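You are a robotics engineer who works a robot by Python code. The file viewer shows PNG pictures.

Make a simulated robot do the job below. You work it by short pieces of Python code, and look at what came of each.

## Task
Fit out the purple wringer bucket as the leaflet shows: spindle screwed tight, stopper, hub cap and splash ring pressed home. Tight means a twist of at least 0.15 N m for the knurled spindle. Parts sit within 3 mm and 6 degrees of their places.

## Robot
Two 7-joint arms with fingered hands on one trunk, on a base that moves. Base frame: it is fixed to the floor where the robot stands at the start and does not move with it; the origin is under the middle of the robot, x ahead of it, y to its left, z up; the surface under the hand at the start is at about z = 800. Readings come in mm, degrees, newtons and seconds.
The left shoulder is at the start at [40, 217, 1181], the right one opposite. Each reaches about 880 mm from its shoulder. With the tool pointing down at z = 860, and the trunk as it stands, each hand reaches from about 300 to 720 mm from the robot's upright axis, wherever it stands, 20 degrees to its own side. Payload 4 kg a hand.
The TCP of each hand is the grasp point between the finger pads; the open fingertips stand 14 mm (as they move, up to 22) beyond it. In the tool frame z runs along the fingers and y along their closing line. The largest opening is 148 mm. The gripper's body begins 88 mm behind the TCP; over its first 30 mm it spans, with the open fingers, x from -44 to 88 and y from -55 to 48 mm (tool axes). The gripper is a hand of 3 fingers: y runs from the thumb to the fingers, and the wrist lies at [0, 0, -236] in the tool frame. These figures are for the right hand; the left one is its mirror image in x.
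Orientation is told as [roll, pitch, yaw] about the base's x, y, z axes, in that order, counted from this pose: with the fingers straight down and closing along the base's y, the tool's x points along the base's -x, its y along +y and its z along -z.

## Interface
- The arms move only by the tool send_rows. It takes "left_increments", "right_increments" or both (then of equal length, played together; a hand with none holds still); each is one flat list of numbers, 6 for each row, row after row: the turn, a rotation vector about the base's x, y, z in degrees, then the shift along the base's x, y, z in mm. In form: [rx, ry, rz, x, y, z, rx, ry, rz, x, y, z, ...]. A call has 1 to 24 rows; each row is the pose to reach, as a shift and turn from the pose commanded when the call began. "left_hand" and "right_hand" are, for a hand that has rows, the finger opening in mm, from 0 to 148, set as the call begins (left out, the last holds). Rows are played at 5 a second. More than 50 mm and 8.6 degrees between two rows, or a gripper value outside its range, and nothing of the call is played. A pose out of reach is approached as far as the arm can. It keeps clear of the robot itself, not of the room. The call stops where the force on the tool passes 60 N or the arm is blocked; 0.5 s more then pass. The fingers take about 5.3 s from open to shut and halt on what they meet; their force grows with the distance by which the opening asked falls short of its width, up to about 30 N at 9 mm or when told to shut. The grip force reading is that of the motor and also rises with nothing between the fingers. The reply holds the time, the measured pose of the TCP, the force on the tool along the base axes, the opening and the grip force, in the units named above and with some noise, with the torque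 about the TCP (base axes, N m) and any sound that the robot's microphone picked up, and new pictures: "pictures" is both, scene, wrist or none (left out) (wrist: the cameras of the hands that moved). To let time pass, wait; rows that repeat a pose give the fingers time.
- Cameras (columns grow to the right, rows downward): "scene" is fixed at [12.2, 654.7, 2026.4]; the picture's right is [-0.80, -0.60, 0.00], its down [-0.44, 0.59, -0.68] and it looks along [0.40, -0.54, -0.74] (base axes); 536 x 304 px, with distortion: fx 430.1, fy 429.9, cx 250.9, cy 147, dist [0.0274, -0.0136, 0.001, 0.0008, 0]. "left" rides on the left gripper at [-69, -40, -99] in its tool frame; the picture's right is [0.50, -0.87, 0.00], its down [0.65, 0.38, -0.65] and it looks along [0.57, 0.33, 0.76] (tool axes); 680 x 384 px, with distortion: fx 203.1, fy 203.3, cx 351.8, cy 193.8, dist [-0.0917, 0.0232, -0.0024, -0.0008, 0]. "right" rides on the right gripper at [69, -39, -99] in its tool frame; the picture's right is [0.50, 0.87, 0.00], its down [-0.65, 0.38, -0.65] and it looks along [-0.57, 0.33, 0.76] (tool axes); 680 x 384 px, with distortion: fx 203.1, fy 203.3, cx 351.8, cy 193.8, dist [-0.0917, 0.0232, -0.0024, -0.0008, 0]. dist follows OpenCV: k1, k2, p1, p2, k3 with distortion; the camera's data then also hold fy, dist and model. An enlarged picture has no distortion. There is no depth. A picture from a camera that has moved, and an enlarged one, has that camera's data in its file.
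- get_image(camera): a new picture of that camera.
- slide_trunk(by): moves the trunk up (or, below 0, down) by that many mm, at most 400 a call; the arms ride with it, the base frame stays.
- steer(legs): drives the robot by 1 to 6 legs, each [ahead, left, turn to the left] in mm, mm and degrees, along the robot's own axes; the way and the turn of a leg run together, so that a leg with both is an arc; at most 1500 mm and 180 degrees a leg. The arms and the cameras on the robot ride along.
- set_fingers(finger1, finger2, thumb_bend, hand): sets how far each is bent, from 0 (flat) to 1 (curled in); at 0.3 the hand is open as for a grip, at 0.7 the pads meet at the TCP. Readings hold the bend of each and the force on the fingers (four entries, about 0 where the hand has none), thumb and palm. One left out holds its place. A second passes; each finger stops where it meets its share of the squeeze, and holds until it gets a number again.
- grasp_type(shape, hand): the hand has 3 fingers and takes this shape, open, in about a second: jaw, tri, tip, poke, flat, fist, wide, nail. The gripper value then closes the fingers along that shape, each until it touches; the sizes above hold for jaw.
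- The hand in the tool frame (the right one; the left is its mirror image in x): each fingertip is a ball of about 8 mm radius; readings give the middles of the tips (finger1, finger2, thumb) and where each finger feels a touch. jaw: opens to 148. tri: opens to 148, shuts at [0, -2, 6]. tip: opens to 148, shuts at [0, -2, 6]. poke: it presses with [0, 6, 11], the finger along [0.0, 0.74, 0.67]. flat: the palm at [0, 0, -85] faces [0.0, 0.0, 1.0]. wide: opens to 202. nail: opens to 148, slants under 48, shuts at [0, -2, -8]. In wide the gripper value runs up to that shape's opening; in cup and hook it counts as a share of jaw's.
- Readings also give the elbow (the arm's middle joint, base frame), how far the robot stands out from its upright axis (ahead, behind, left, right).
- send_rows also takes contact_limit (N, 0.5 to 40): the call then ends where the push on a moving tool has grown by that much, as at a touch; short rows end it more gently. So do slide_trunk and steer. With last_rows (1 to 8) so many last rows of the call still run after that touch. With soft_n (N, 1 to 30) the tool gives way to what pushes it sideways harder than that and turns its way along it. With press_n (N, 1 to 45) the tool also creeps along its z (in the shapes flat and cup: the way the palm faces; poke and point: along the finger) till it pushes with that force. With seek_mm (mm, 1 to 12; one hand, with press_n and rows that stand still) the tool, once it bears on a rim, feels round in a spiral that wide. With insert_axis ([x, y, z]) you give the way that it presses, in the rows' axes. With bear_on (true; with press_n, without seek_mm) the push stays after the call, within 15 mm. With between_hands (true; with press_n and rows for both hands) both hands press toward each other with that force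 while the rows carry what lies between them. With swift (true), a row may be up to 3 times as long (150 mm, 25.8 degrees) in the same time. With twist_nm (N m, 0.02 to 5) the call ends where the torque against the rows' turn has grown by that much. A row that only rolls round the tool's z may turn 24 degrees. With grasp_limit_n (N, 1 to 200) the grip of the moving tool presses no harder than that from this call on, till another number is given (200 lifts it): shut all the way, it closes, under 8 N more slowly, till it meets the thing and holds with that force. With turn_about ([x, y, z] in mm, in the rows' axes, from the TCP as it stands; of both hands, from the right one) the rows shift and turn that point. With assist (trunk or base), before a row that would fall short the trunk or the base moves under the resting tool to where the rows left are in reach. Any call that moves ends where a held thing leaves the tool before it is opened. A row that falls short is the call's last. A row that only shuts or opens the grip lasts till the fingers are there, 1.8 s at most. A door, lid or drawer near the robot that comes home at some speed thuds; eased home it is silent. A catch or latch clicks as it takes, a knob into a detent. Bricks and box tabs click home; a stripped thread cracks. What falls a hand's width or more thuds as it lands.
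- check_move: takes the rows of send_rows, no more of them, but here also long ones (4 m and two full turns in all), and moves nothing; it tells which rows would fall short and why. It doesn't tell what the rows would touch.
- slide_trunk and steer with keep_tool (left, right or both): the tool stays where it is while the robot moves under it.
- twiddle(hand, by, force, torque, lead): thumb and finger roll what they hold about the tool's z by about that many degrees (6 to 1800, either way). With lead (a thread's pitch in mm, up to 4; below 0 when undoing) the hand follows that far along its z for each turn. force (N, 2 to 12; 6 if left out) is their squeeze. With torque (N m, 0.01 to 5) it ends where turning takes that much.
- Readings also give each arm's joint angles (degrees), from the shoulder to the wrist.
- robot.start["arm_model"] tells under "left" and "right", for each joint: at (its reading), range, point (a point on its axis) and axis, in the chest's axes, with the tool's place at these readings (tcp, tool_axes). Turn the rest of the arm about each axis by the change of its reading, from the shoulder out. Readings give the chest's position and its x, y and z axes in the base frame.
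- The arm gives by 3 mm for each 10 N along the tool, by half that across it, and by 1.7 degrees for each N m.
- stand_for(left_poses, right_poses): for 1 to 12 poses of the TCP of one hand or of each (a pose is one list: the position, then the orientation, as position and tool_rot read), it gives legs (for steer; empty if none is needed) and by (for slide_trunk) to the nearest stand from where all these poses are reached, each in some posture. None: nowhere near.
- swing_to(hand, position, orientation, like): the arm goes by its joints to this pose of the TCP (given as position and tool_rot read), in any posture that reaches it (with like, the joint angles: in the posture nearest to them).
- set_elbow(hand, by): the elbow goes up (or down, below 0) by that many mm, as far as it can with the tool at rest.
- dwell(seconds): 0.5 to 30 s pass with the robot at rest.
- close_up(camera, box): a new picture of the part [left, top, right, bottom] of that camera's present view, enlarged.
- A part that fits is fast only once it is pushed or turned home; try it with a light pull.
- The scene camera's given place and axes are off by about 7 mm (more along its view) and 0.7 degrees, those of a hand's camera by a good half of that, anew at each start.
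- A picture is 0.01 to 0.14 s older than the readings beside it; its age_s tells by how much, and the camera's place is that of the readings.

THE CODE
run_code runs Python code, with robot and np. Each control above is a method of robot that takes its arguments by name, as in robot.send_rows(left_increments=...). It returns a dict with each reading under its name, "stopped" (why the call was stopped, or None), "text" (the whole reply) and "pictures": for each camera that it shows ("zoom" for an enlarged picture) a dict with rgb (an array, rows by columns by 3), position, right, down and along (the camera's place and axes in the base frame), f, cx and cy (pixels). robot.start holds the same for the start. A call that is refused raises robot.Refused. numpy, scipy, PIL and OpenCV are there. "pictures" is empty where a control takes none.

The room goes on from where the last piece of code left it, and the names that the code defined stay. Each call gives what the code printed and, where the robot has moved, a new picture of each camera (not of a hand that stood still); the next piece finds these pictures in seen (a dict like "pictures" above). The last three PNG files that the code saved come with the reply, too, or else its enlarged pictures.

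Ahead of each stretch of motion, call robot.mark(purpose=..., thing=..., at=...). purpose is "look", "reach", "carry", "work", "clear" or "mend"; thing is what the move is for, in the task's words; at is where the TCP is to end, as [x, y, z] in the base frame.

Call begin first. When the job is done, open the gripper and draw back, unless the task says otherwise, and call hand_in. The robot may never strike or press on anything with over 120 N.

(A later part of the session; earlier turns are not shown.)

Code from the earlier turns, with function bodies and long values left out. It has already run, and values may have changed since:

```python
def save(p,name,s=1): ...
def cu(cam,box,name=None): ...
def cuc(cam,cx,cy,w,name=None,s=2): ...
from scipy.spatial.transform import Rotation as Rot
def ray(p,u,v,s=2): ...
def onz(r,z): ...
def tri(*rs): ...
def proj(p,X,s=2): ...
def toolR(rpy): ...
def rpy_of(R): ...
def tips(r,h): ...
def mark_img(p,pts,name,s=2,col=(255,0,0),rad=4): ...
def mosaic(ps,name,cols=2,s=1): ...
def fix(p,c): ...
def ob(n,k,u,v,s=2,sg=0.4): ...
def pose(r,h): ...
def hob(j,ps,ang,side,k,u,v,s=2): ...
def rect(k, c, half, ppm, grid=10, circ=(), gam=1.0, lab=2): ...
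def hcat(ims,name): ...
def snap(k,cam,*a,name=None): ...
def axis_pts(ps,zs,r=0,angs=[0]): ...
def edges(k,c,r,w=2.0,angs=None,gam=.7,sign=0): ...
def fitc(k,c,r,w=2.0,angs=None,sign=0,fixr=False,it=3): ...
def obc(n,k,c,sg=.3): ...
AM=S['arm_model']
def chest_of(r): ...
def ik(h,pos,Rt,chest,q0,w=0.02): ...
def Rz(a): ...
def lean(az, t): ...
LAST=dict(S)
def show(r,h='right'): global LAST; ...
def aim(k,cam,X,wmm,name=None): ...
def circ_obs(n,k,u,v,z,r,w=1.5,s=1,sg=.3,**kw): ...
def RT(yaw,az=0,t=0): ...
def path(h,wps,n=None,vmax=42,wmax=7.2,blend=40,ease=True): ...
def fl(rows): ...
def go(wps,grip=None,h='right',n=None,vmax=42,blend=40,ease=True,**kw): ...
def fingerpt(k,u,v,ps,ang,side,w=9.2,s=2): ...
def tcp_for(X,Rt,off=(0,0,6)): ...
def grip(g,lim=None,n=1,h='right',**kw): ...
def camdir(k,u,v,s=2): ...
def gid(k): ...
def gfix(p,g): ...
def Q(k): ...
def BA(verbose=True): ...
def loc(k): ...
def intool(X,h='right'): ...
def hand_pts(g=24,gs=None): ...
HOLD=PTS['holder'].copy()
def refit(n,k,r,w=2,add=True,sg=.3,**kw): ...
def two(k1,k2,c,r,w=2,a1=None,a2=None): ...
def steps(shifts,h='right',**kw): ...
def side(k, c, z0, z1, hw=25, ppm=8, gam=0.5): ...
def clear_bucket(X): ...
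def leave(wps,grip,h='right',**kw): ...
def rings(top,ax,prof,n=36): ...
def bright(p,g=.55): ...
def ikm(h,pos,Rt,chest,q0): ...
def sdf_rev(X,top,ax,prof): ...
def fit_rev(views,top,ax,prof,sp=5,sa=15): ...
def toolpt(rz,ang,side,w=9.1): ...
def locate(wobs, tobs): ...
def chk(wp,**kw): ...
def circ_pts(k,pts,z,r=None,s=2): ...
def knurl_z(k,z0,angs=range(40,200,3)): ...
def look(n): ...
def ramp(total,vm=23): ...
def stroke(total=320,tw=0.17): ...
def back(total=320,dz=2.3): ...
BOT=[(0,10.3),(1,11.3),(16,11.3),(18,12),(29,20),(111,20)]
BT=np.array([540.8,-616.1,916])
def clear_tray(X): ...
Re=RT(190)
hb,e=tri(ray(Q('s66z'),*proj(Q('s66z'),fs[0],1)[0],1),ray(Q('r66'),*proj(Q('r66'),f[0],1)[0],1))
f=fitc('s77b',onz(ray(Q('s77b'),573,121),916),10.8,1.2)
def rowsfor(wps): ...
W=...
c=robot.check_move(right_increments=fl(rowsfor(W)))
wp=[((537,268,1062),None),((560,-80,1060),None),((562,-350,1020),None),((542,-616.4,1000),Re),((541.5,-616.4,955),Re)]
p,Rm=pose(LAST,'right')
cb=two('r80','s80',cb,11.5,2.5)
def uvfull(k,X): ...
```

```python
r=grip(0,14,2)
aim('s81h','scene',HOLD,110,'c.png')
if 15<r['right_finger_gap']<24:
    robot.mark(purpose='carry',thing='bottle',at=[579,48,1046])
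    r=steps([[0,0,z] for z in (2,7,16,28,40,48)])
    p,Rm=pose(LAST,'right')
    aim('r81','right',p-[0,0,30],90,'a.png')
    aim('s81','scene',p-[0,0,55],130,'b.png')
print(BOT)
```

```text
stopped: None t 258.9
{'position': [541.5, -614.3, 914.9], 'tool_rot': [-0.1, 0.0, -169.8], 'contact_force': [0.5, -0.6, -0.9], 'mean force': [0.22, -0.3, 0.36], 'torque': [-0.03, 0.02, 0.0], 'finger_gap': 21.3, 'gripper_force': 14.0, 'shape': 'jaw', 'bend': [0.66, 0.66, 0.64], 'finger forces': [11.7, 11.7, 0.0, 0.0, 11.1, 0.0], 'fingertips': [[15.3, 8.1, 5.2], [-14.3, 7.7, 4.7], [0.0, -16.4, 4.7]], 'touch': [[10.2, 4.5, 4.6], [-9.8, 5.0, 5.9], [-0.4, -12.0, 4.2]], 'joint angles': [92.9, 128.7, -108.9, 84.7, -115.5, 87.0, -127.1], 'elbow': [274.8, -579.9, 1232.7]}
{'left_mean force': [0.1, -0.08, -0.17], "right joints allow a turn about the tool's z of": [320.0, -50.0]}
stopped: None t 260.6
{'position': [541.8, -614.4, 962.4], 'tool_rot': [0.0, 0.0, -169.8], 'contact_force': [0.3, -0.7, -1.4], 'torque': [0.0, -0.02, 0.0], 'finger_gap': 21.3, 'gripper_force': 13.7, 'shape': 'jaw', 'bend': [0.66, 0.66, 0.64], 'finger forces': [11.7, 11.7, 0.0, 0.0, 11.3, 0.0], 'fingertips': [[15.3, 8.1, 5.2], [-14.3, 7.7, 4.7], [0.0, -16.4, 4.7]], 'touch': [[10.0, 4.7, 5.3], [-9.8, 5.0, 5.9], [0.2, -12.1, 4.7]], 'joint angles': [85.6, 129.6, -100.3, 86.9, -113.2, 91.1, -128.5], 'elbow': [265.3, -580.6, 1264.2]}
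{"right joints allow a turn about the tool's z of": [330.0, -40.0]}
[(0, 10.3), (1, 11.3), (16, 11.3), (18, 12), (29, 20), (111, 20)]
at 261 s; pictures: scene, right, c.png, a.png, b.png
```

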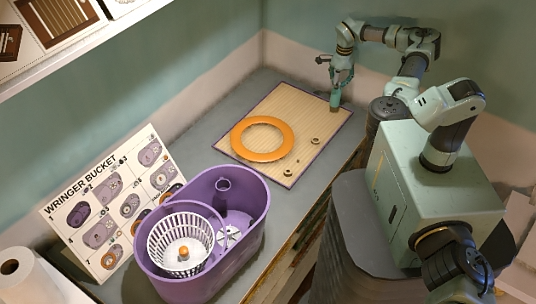

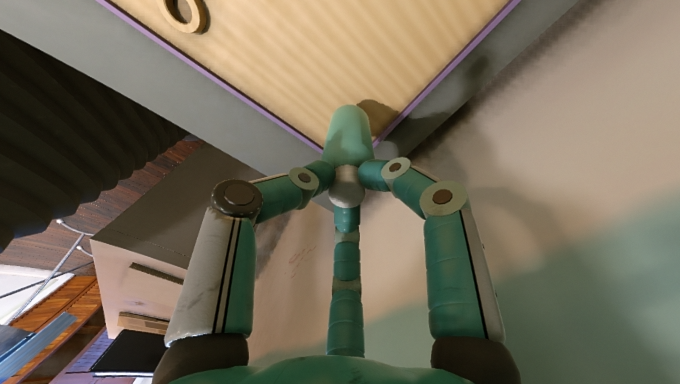

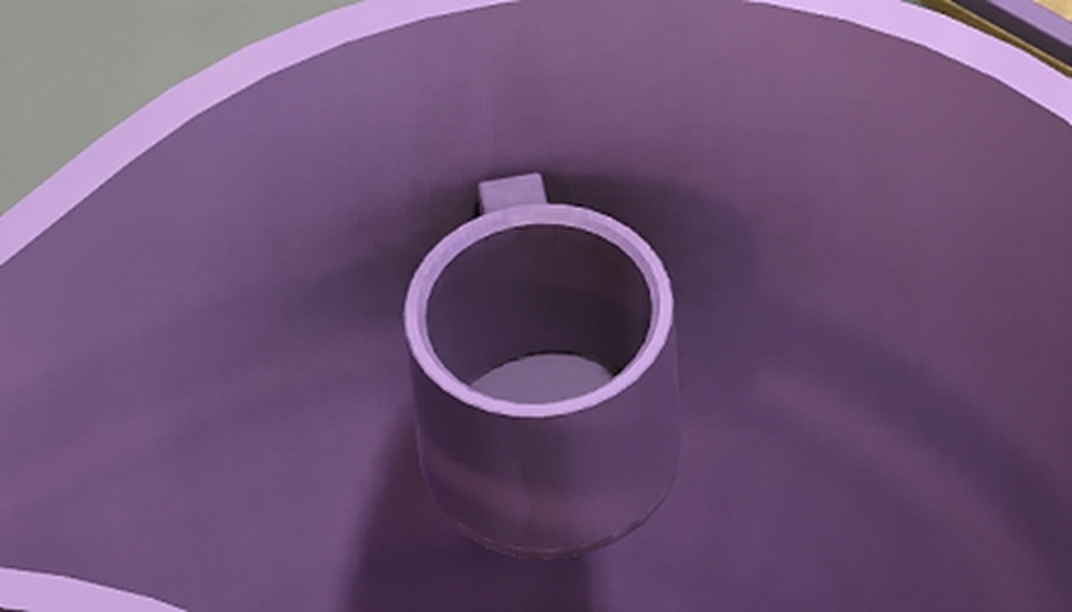

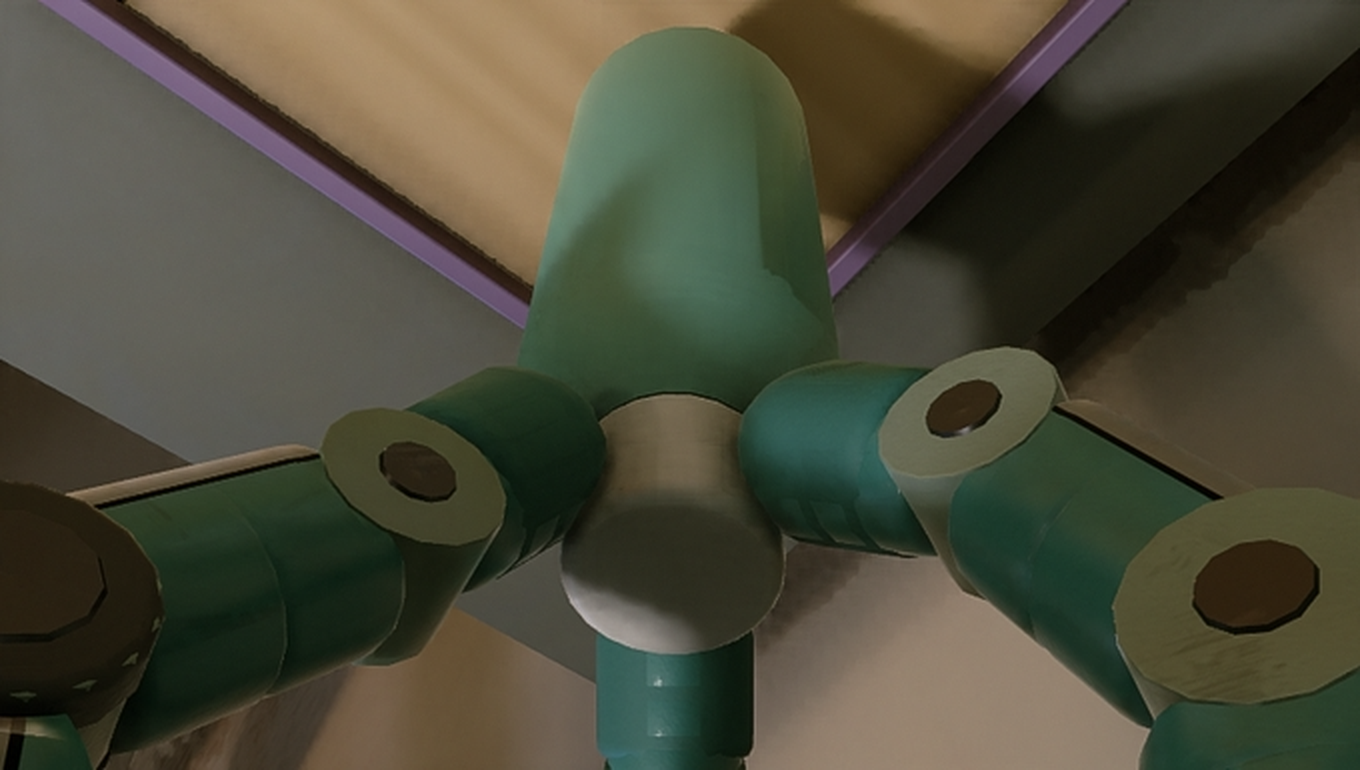

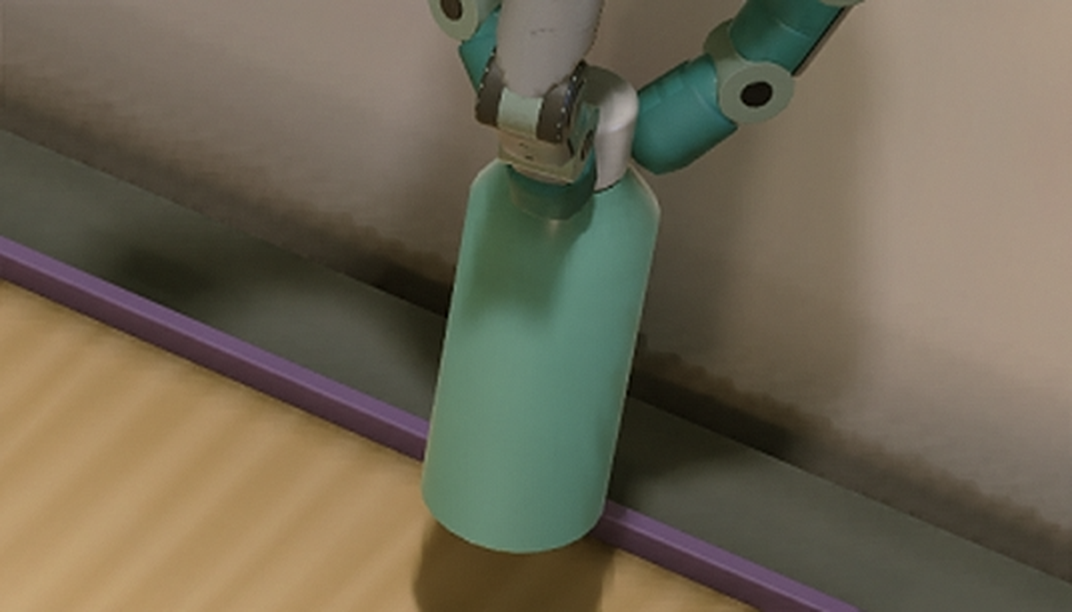

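```python
fh=fitc('s81h',HOLD,24.2,1.2,sign=-1);print(fh)
H=fh[0]
wp=[((560,-560,1010),None),((600,-270,1120),None),((598,-110,1156),None),((H[0],H[1]+1,1156),Re),((H[0],H[1]+1,1104),Re)]
if chk(wp,blend=50,vmax=42):
    rows=path('right',wp,blend=50,vmax=42);p,Rm=pose(LAST,'right')
    print(min(clear_bucket(rings(p+r_[3:],[0,0,1],BOT))[0] for r_ in rows))
    r=go(wp,blend=50,vmax=42)
    p,Rm=pose(LAST,'right')
    aim('r82','right',H+[0,0,45],110,'a.png')
    aim('s82','scene',H+[0,0,40],120,'b.png')
```

```text
(array([578.8,  47.9, 978. ]), 24.31, 0.03, 90)
20 0.0 41.8 every row is in reach
17.607786509986212
stopped: None t 265.8
{'position': [577.1, 49.7, 1103.9], 'tool_rot': [0.0, 0.1, -169.8], 'contact_force': [0.3, 0.4, -1.4], 'torque': [0.01, 0.01, -0.02], 'finger_gap': 21.3, 'gripper_force': 14.0, 'shape': 'jaw', 'bend': [0.66, 0.66, 0.64], 'finger forces': [12.2, 12.6, 0.0, 0.0, 11.2, 0.0], 'fingertips': [[15.3, 8.1, 5.2], [-14.3, 7.7, 4.7], [0.0, -16.4, 4.7]], 'touch': [[10.2, 6.2, 4.6], [-9.7, 5.8, 4.8], [-0.3, -10.3, 5.6]], 'joint angles': [90.7, 47.9, -73.9, 104.6, -135.1, 133.9, -50.3], 'elbow': [586.1, -226.1, 1265.7]}
{"right joints allow a turn about the tool's z of": [240.0, -130.0]}
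at 266 s; pictures: scene, right, a.png, b.png
```

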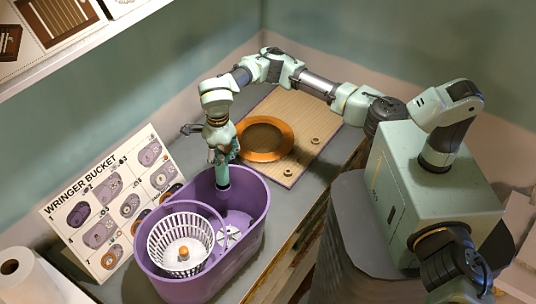

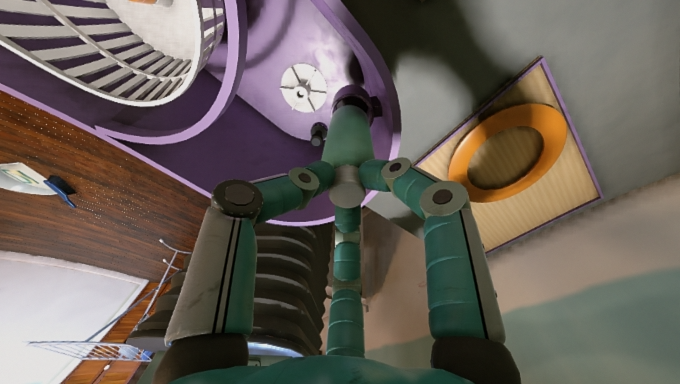

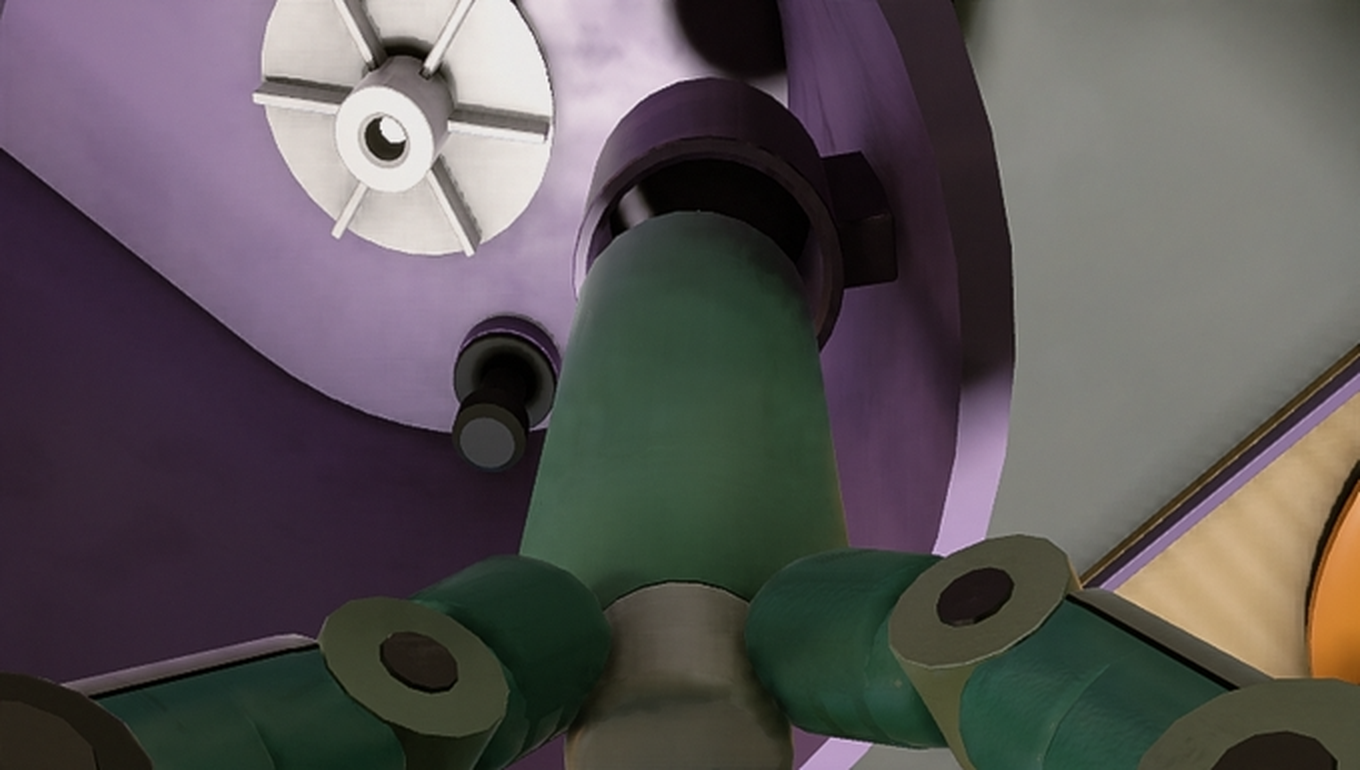

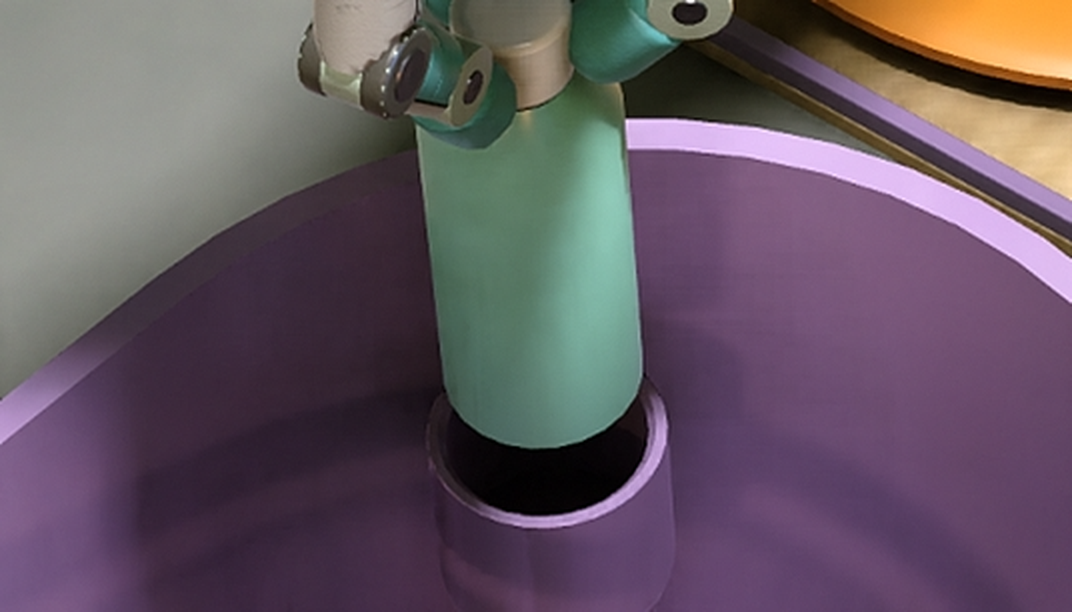

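```python
a1=list(range(-25,106,3));a2=list(range(60,210,3))
def t2(k1,k2,c1,c2): return tri(ray(Q(k1),*proj(Q(k1),c1,1)[0],1),ray(Q(k2),*proj(Q(k2),c2,1)[0],1))
for rr in (19.7,20):
    b1=fitc('r82',(578,49,995),rr,2.5,a1,sign=-1,fixr=True);b2=fitc('s82',(578,49,995),rr,2.5,a2,sign=-1,fixr=True);print(b1,b2);print(t2('r82','s82',b1[0],b2[0]))
h1=fitc('r82',H-[0,0,1.5],20.4,1.8,a1,sign=1,fixr=True);h2=fitc('s82',H-[0,0,1.5],20.4,1.8,a2,sign=1,fixr=True);print(h1,h2);print(t2('r82','s82',h1[0],h2[0]))
print(fitc('s81h',H-[0,0,1.5],20.4,1,sign=1))
print(fitc('s82',b2[0],20,1,a2,sign=-1),fitc('r82',b1[0],20,1,a1,sign=-1))
```

```text
(array([579.1,  46.2, 995. ]), 19.7, 0.09, 39) (array([578.8,  50.9, 995. ]), 19.7, 0.41, 28)
(array([579.4,  47.7, 993.2]), array([2., 2.]))
(array([578.8,  46.1, 995. ]), 20.0, 0.1, 43) (array([579. ,  50.9, 995. ]), 20.0, 0.52, 34)
(array([579.3,  47.9, 993.8]), array([2.2, 2.2]))
(array([579.5,  48.9, 976.5]), 20.4, 0.34, 33) (array([579. ,  47.9, 976.5]), 20.4, 0.1, 47)
(array([579.2,  48.3, 976.3]), array([0.5, 0.5]))
(array([578.9,  47.8, 976.5]), 20.58, 0.05, 90)
(array([578.4,  51.3, 995. ]), 19.7, 0.3, 27) (array([578.7,  45.9, 995. ]), 20.1, 0.05, 40)
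at 266 s; pictures: none, as the robot has not moved
```

```python
V=[('r82',[(700,211),(660,215),(620,236),(595,262),(580,296),(555,410),(525,540),(745,219),(780,246),(805,285),(820,360),(835,470),(846,540),(566,740),(793,740)]),
   ('s82',[(420,140),(430,250),(442,380),(455,412),(490,440),(540,448),(590,437),(625,413),(642,380),(636,260),(626,110)])]
t_,a_=fit_rev(V,p+[0,-1.5,1],[0,0,1],BOT)
print(circ_pts('r82',[(700,159),(660,167),(625,192),(750,166),(785,189),(805,220),(600,228)],976.5,20.55))
print(circ_pts('s82',[(447,445),(460,480),(490,505),(540,514),(590,503),(625,478),(645,445)],976.5,20.55))
```

```text
res [-0.4 -0.3 -0.3 -0.2 -0.2 -0.4 -0.3  0.  -0.2 -0.3 -0.1 -0.4 -0.3  0.2  0.3 -0.1  0.2  0.7  0.4  0.3 -0.1 -0.2 -0.1 -0.2 -0.2 -0. ]
top [ 579.2   46.8 1106.7] end [579.4  46.2 995.7] tilt 0.3 az 106
(array([581.7,  45.8, 976.5]), 20.55, 0.17)
(array([579.5,  47.5, 976.5]), 20.55, 0.29)
at 266 s; pictures: none, as the robot has not moved
```

```python
aim('r83','right',H+[0,0,10],60)
aim('s83','scene',H+[0,0,8],80)
def ov(k,X,name,g=.6):
    q=dict(Q(k));q['rgb']=((q['rgb']/255.)**g*255).astype(np.uint8);mark_img(q,X,name,rad=2)
X=np.vstack([rings((579.4,46.2,995.7),[0,0,1],[(0,20)]),rings(H,[0,0,1],[(0,24.3),(1.5,20.55)])])
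ov('r83',X,'a.png');ov('s83',X,'b.png')
```

```text
at 266 s; pictures: a.png, b.png
```

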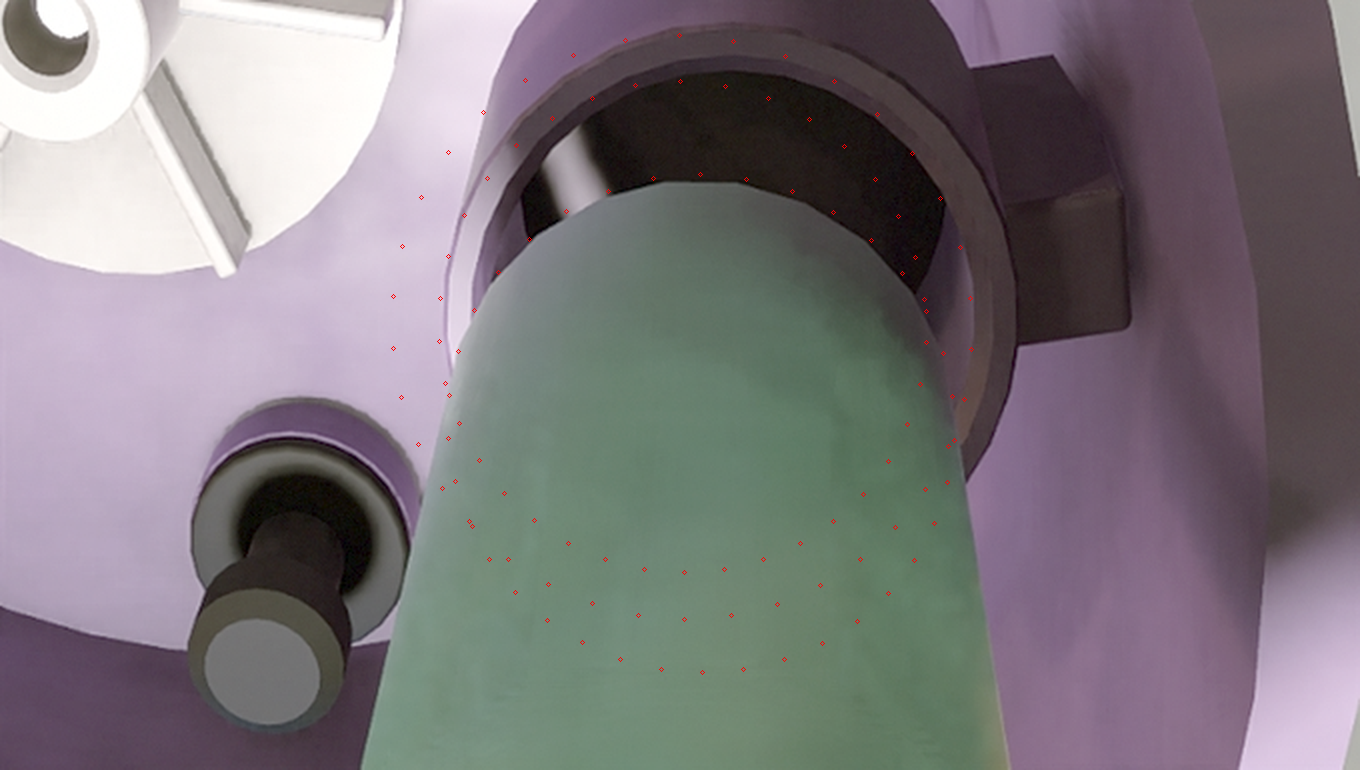

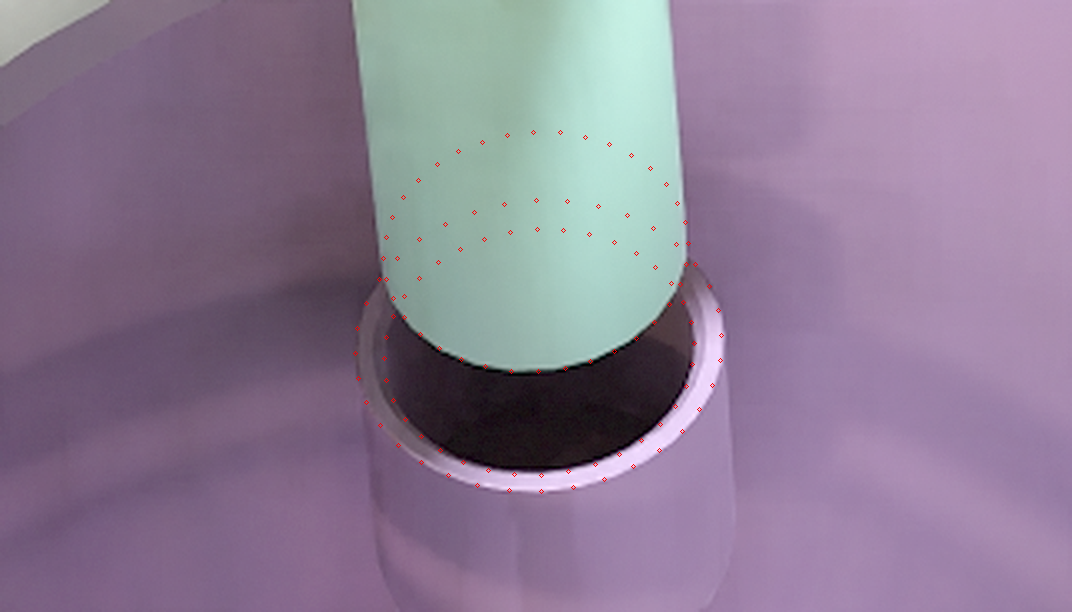

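```python
h1=circ_pts('r83',[(443,310),(452,235),(480,170),(530,100),(600,52),(670,27),(740,22),(820,35),(890,68),(950,122),(995,195),(1015,280),(1015,360),(997,430)],978);print(h1)
h1=fitc('r83',h1[0],h1[1],.8,list(range(-75,140,3)));print(h1)
h2=fitc('s81h',H,24.3,1,sign=-1);print(h2)
Hh,e=t2('r83','s81h',h1[0],h2[0]);print(Hh,e)
h1=fitc('r83',Hh,24.4,.8,list(range(-75,140,3)));h2=fitc('s81h',Hh,24.4,1,sign=-1);print(h1,h2)
b1=circ_pts('r83',[(457,352),(480,297),(530,242),(600,198),(670,181),(740,183),(800,202),(865,241),(915,292),(938,345)],995.7);print(b1)
b1=fitc('r83',b1[0],b1[1],.8,list(range(-30,110,3)));print(b1)
b2=fitc('s83',(579.4,46.2,995.7),19.8,1,list(range(50,220,3)));print(b2)
for rr in (19.6,20):
    c1=fitc('r83',b1[0],rr,1,list(range(-30,110,3)),fixr=True);c2=fitc('s83',b2[0],rr,1,list(range(50,220,3)),fixr=True)
    Bf,e=t2('r83','s83',c1[0],c2[0]);print(rr,c1,c2,Bf,e,Hh-Bf)
```

```text
(array([582.4,  45.6, 978. ]), np.float64(24.1), 0.1)
(array([582.1,  45.6, 978. ]), 23.99, 0.15, 71)
(array([578.8,  47.9, 978. ]), 24.31, 0.03, 90)
[581.   45.  973.6] [0.4 0.4]
(array([580.8,  44.6, 973.6]), 24.47, 0.16, 71) (array([581.1,  45.4, 973.6]), 24.41, 0.03, 90)
(array([578.9,  45.9, 995.7]), np.float64(20.24), 0.09)
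(array([578.8,  45.9, 995.7]), 20.11, 0.03, 46)
(array([579.7,  46.2, 995.7]), 20.01, 0.05, 57)
19.6 (array([579.3,  46.3, 995.7]), 19.6, 0.11, 47) (array([579.4,  46.6, 995.7]), 19.6, 0.11, 57) [579.4  46.5 995.7] [0.1 0.1] [  1.7  -1.5 -22.1]
20 (array([579. ,  46. , 995.7]), 20.0, 0.05, 45) (array([579.7,  46.2, 995.7]), 20.0, 0.05, 57) [579.3  46.4 996.4] [0.2 0.2] [  1.7  -1.5 -22.9]
at 266 s; pictures: none, as the robot has not moved
```

```python
r=steps([[1.0,-.9,-4]]+[[1.7,-1.5,-z] for z in (9,14,19,22,25,28,32,37,42,47,51,54,56,58,60,61.5,63,64.5,66,67.5)],contact_limit=3)
p,Rm=pose(LAST,'right')
aim('r84','right',Hh+[0,0,25],90,'a.png')
aim('s84','scene',Hh+[0,0,20],120,'b.png')
aim('s84r','scene',(682,-310,815),260,'c.png')
```

```text
stopped: stopped in row 20 (right hand): the force on the tool changed by as much as was asked; the commanded pose now lies on the row's line, as far along as the tool got t 270.4
{'position': [579.4, 47.8, 1041.4], 'tool_rot': [0.0, 0.0, -169.8], 'contact_force': [-0.6, 0.7, -0.1], 'torque': [-0.02, -0.03, -0.01], 'finger_gap': 21.1, 'gripper_force': 13.8, 'shape': 'jaw', 'bend': [0.66, 0.66, 0.64], 'finger forces': [12.9, 13.0, 0.0, 0.1, 11.4, 0.0], 'fingertips': [[13.5, 9.4, 5.0], [-14.3, 7.7, 4.7], [0.0, -16.4, 5.4]], 'touch': [[10.7, 5.6, 5.4], [-9.7, 5.7, 4.8], [0.3, -11.0, 5.3]], 'joint angles': [81.5, 48.7, -72.3, 106.3, -138.2, 128.0, -47.2], 'elbow': [586.3, -232.4, 1221.4]}
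{"right joints allow a turn about the tool's z of": [240.0, -140.0], 'stopped in row 20 (right hand)': "the force on the tool changed by as much as was asked; the commanded pose now lies on the row's line, as far along as the tool got"}
at 270 s; pictures: scene, right, a.png, b.png, c.png
```

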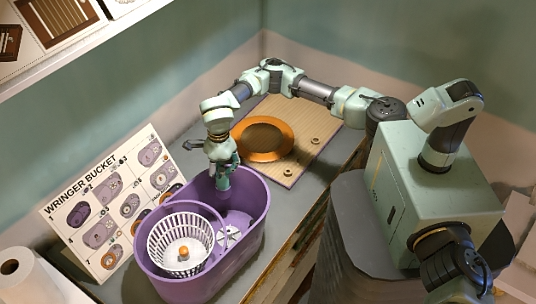

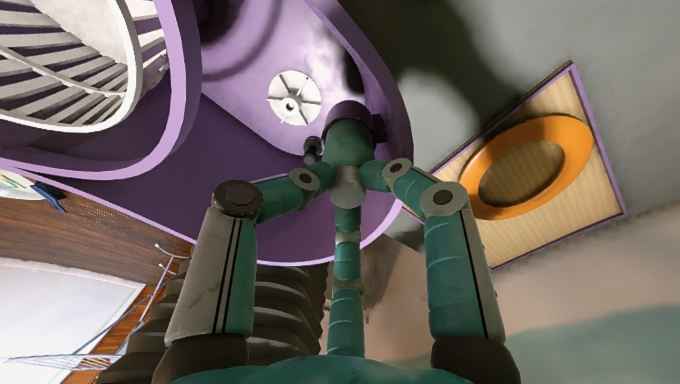

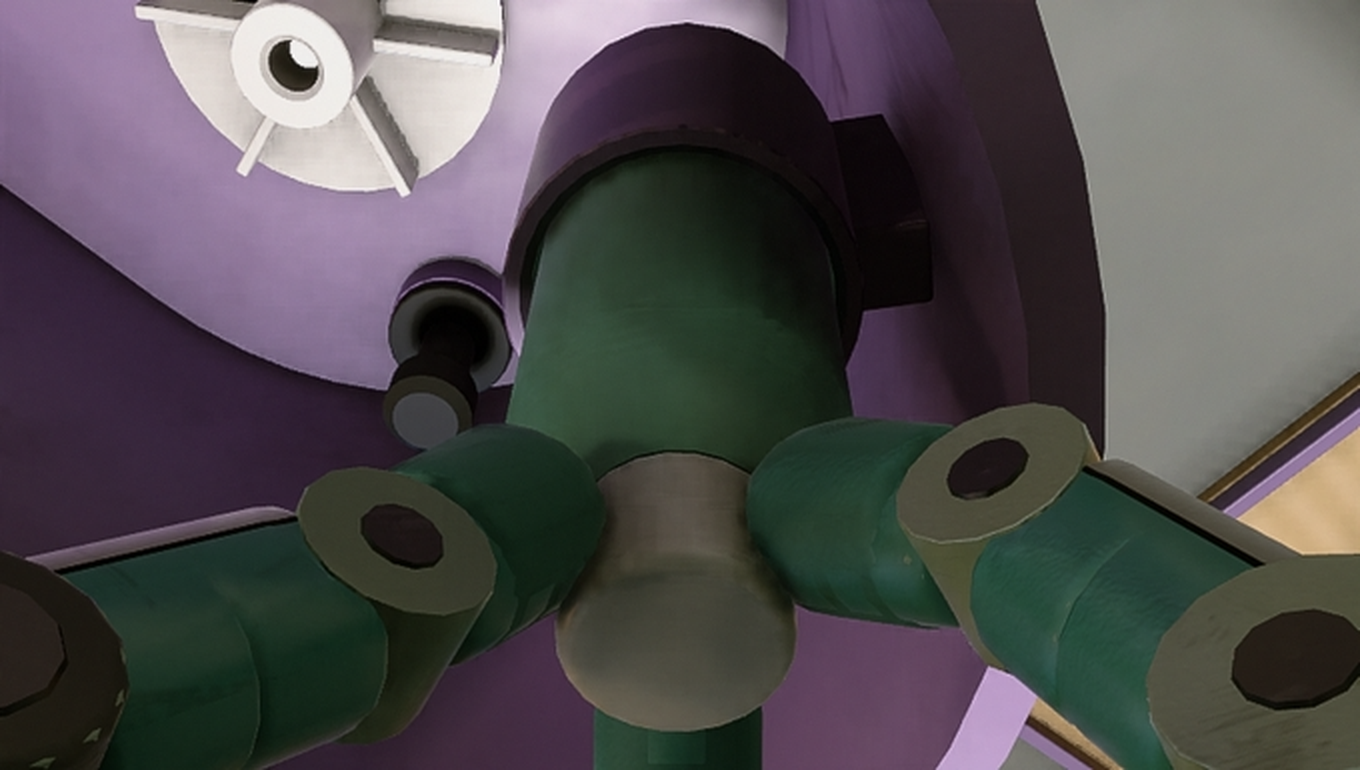

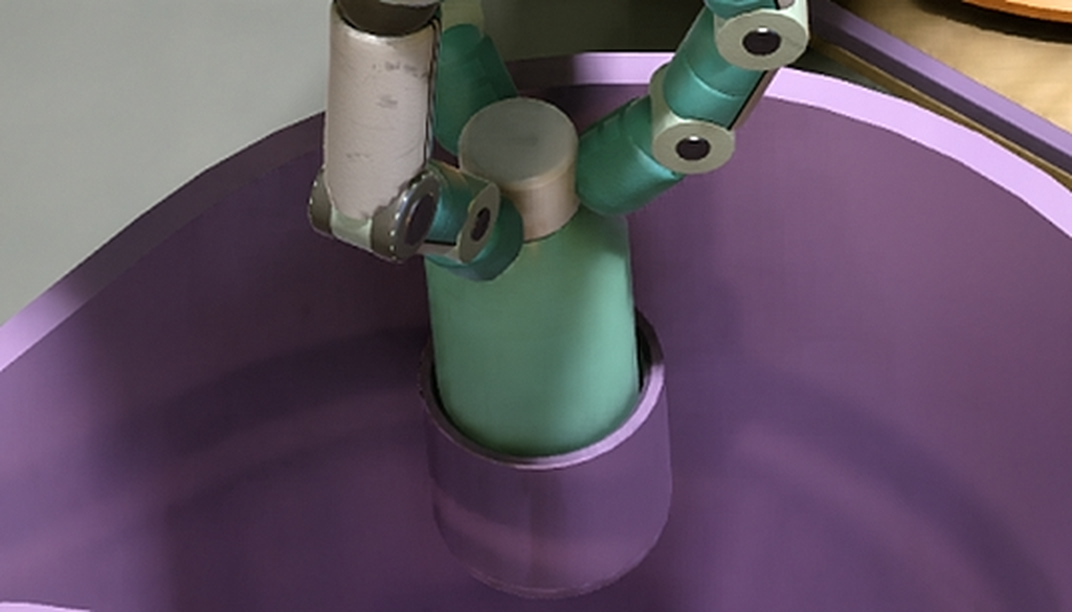

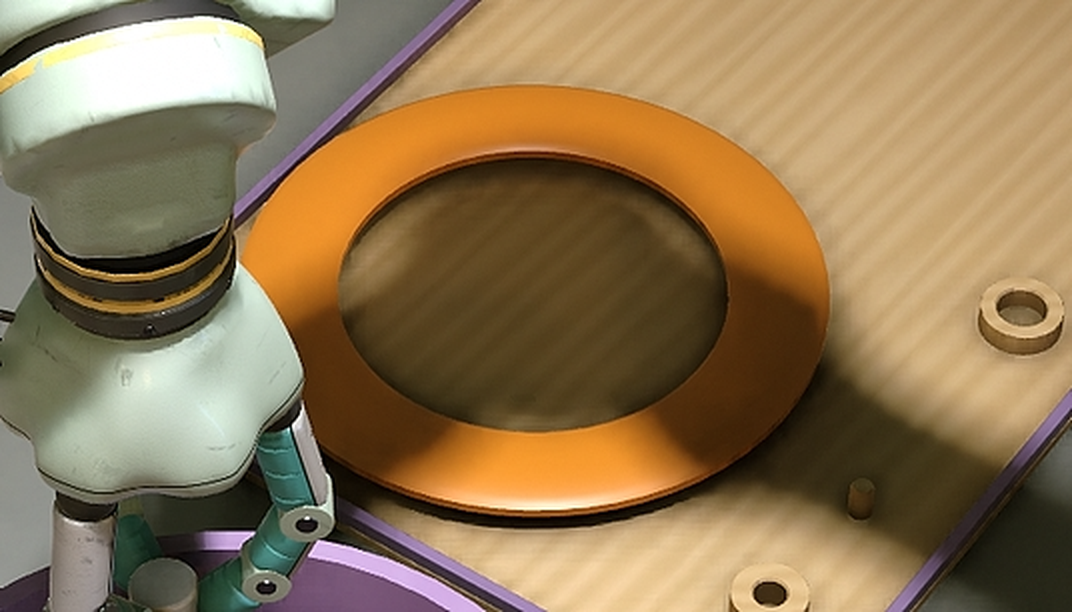

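```python
print(fitc('s84r',(682.6,-310.5,823),84,3,list(range(20,230,3))),fitc('s84r',(682.6,-310.5,822),125.3,3,list(range(200,390,3))))
p,Rm=pose(LAST,'right')
robot.mark(purpose='clear',thing='bottle',at=[float(p[0]),float(p[1]),1085])
r=leave([((p[0],p[1],1085),Rm)],36,vmax=25)
aim('r85','right',Hh+[0,0,25],90,'a.png')
robot.mark(purpose='reach',thing='splash ring',at=[684,-311,822])
wp=[((610,-80,1085),None),((684,-311,1000),Re),((684,-311,885),Re)]
if chk(wp,blend=70,vmax=40):
    r=go(wp,grip=118,blend=70,vmax=40)
    aim('r86','right',(684,-311,820),270,'b.png')
    aim('s86','scene',(684,-311,820),230,'c.png')
    aim('s86b','scene',Hh+[0,0,20],130)
    aim('s86p','scene',(537,277,1015),260)
```

```text
(array([ 686.1, -312. ,  823. ]), 83.61, 0.07, 70) (array([ 686.8, -313.1,  822. ]), 126.85, 0.07, 63)
stopped: None t 272.6
{'position': [580.3, 47.4, 1085.9], 'tool_rot': [0.0, 0.0, -169.8], 'contact_force': [-0.8, 0.0, -1.2], 'torque': [-0.02, -0.01, 0.0], 'finger_gap': 35.6, 'gripper_force': 0.1, 'shape': 'jaw', 'bend': [0.6, 0.61, 0.61], 'finger forces': [0.0, 0.1, 0.0, 0.0, 0.1, 0.1], 'fingertips': [[23.8, 13.3, 6.1], [-22.3, 12.8, 5.7], [-0.1, -24.4, 6.0]], 'joint angles': [87.9, 48.4, -73.4, 105.2, -136.0, 132.2, -49.5], 'elbow': [587.6, -227.6, 1251.7]}
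{"right joints allow a turn about the tool's z of": [240.0, -130.0]}
15 0.0 37.5 every row is in reach
stopped: None t 276.8
{'position': [683.2, -311.0, 884.2], 'tool_rot': [-0.3, -0.1, -170.2], 'contact_force': [0.0, 0.0, 0.9], 'torque': [0.01, -0.05, -0.01], 'finger_gap': 117.7, 'gripper_force': 0.1, 'shape': 'jaw', 'bend': [0.38, 0.38, 0.39], 'finger forces': [0.0, 0.0, 0.1, 0.0, 0.1, 0.0], 'fingertips': [[58.2, 33.2, 6.1], [-57.7, 33.2, 6.3], [0.3, -66.1, 5.5]], 'joint angles': [64.3, 91.1, -89.5, 94.3, -112.7, 76.1, -75.4], 'elbow': [484.4, -473.1, 1242.2]}
{"right joints allow a turn about the tool's z of": [240.0, -90.0]}
at 277 s; pictures: scene, right, a.png, b.png, c.png
```

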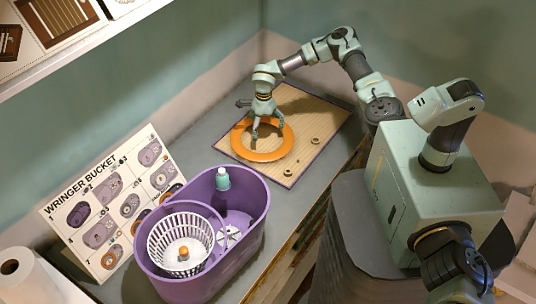

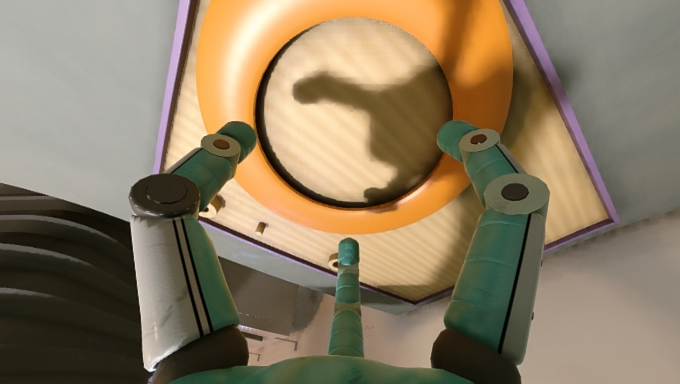

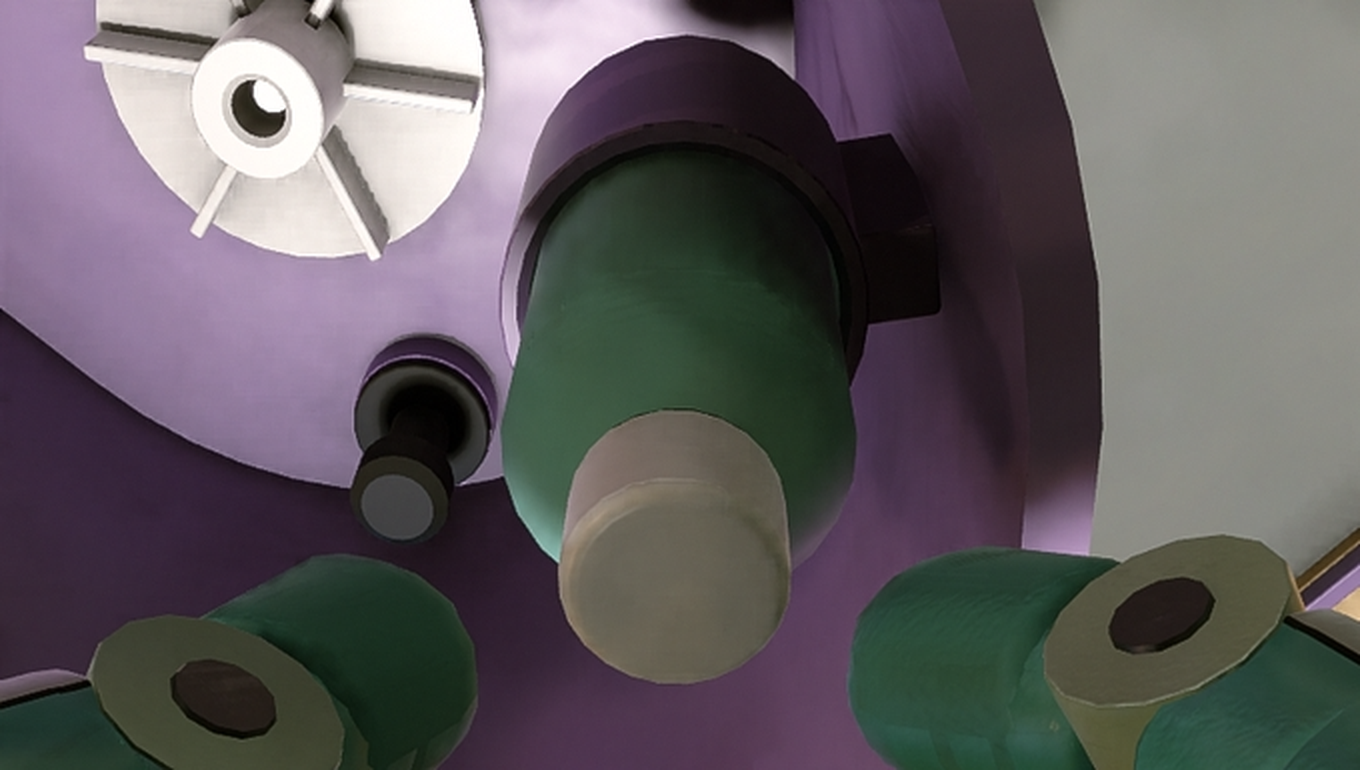

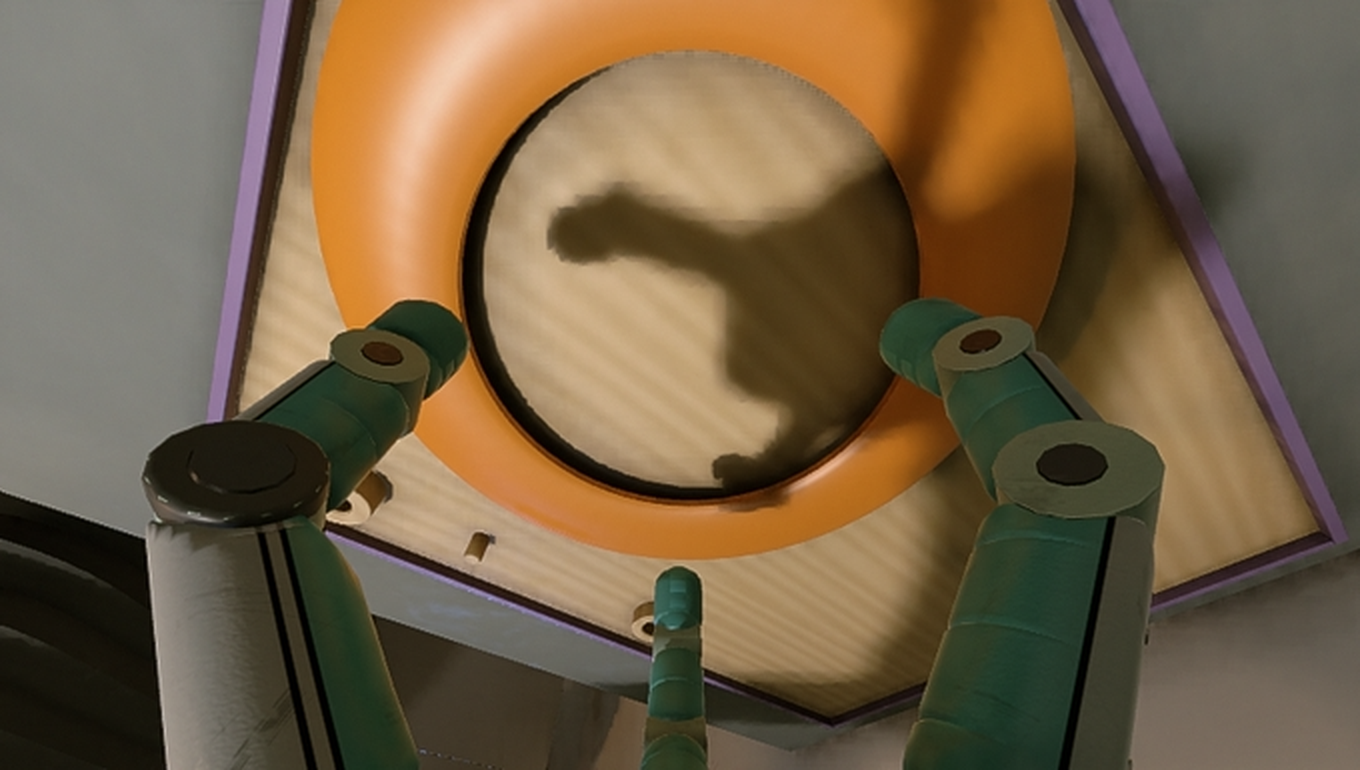

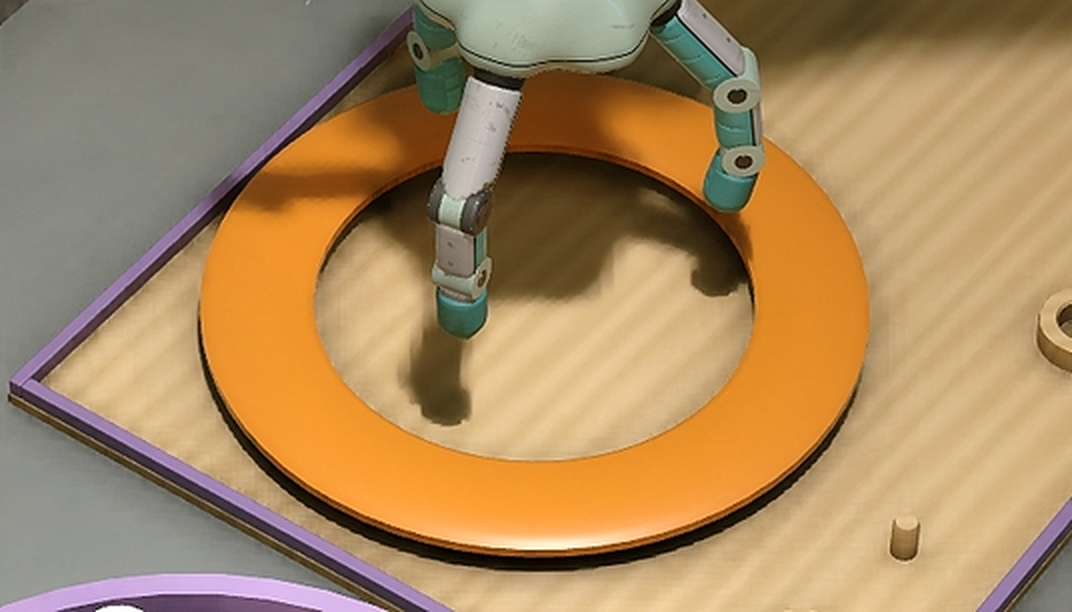

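```python
A1=list(range(-20,101,3));A2=list(range(30,220,3))
for z in (816,820,824):
    print(z,fitc('r86',(686,-312,z),83.6,4,list(range(-35,116,3))+list(range(160,281,3))),fitc('s86',(686,-312,z),83.6,4,A2))
aim('r87','right',np.array([686,-312,820])+83*np.array([np.cos(np.radians(220)),np.sin(np.radians(220)),0]),60,'a.png')
aim('s87','scene',np.array([686,-312,820])+110*np.array([np.cos(np.radians(125)),np.sin(np.radians(125)),0]),80,'b.png')
aim('s87b','scene',np.array([686,-312,820])+90*np.array([np.cos(np.radians(285)),np.sin(np.radians(285)),0]),100,'c.png')
```

```text
816 (array([ 686.7, -314.7,  816. ]), 85.29, 0.08, 84) (array([ 690.3, -318.2,  816. ]), 84.35, 0.09, 63)
820 (array([ 688.2, -313.5,  820. ]), 83.23, 0.08, 83) (array([ 688.1, -315. ,  820. ]), 84.08, 0.08, 63)
824 (array([ 688. , -313.7,  824. ]), 83.18, 0.16, 86) (array([ 685.9, -311.8,  824. ]), 83.81, 0.08, 63)
at 277 s; pictures: a.png, b.png, c.png
```

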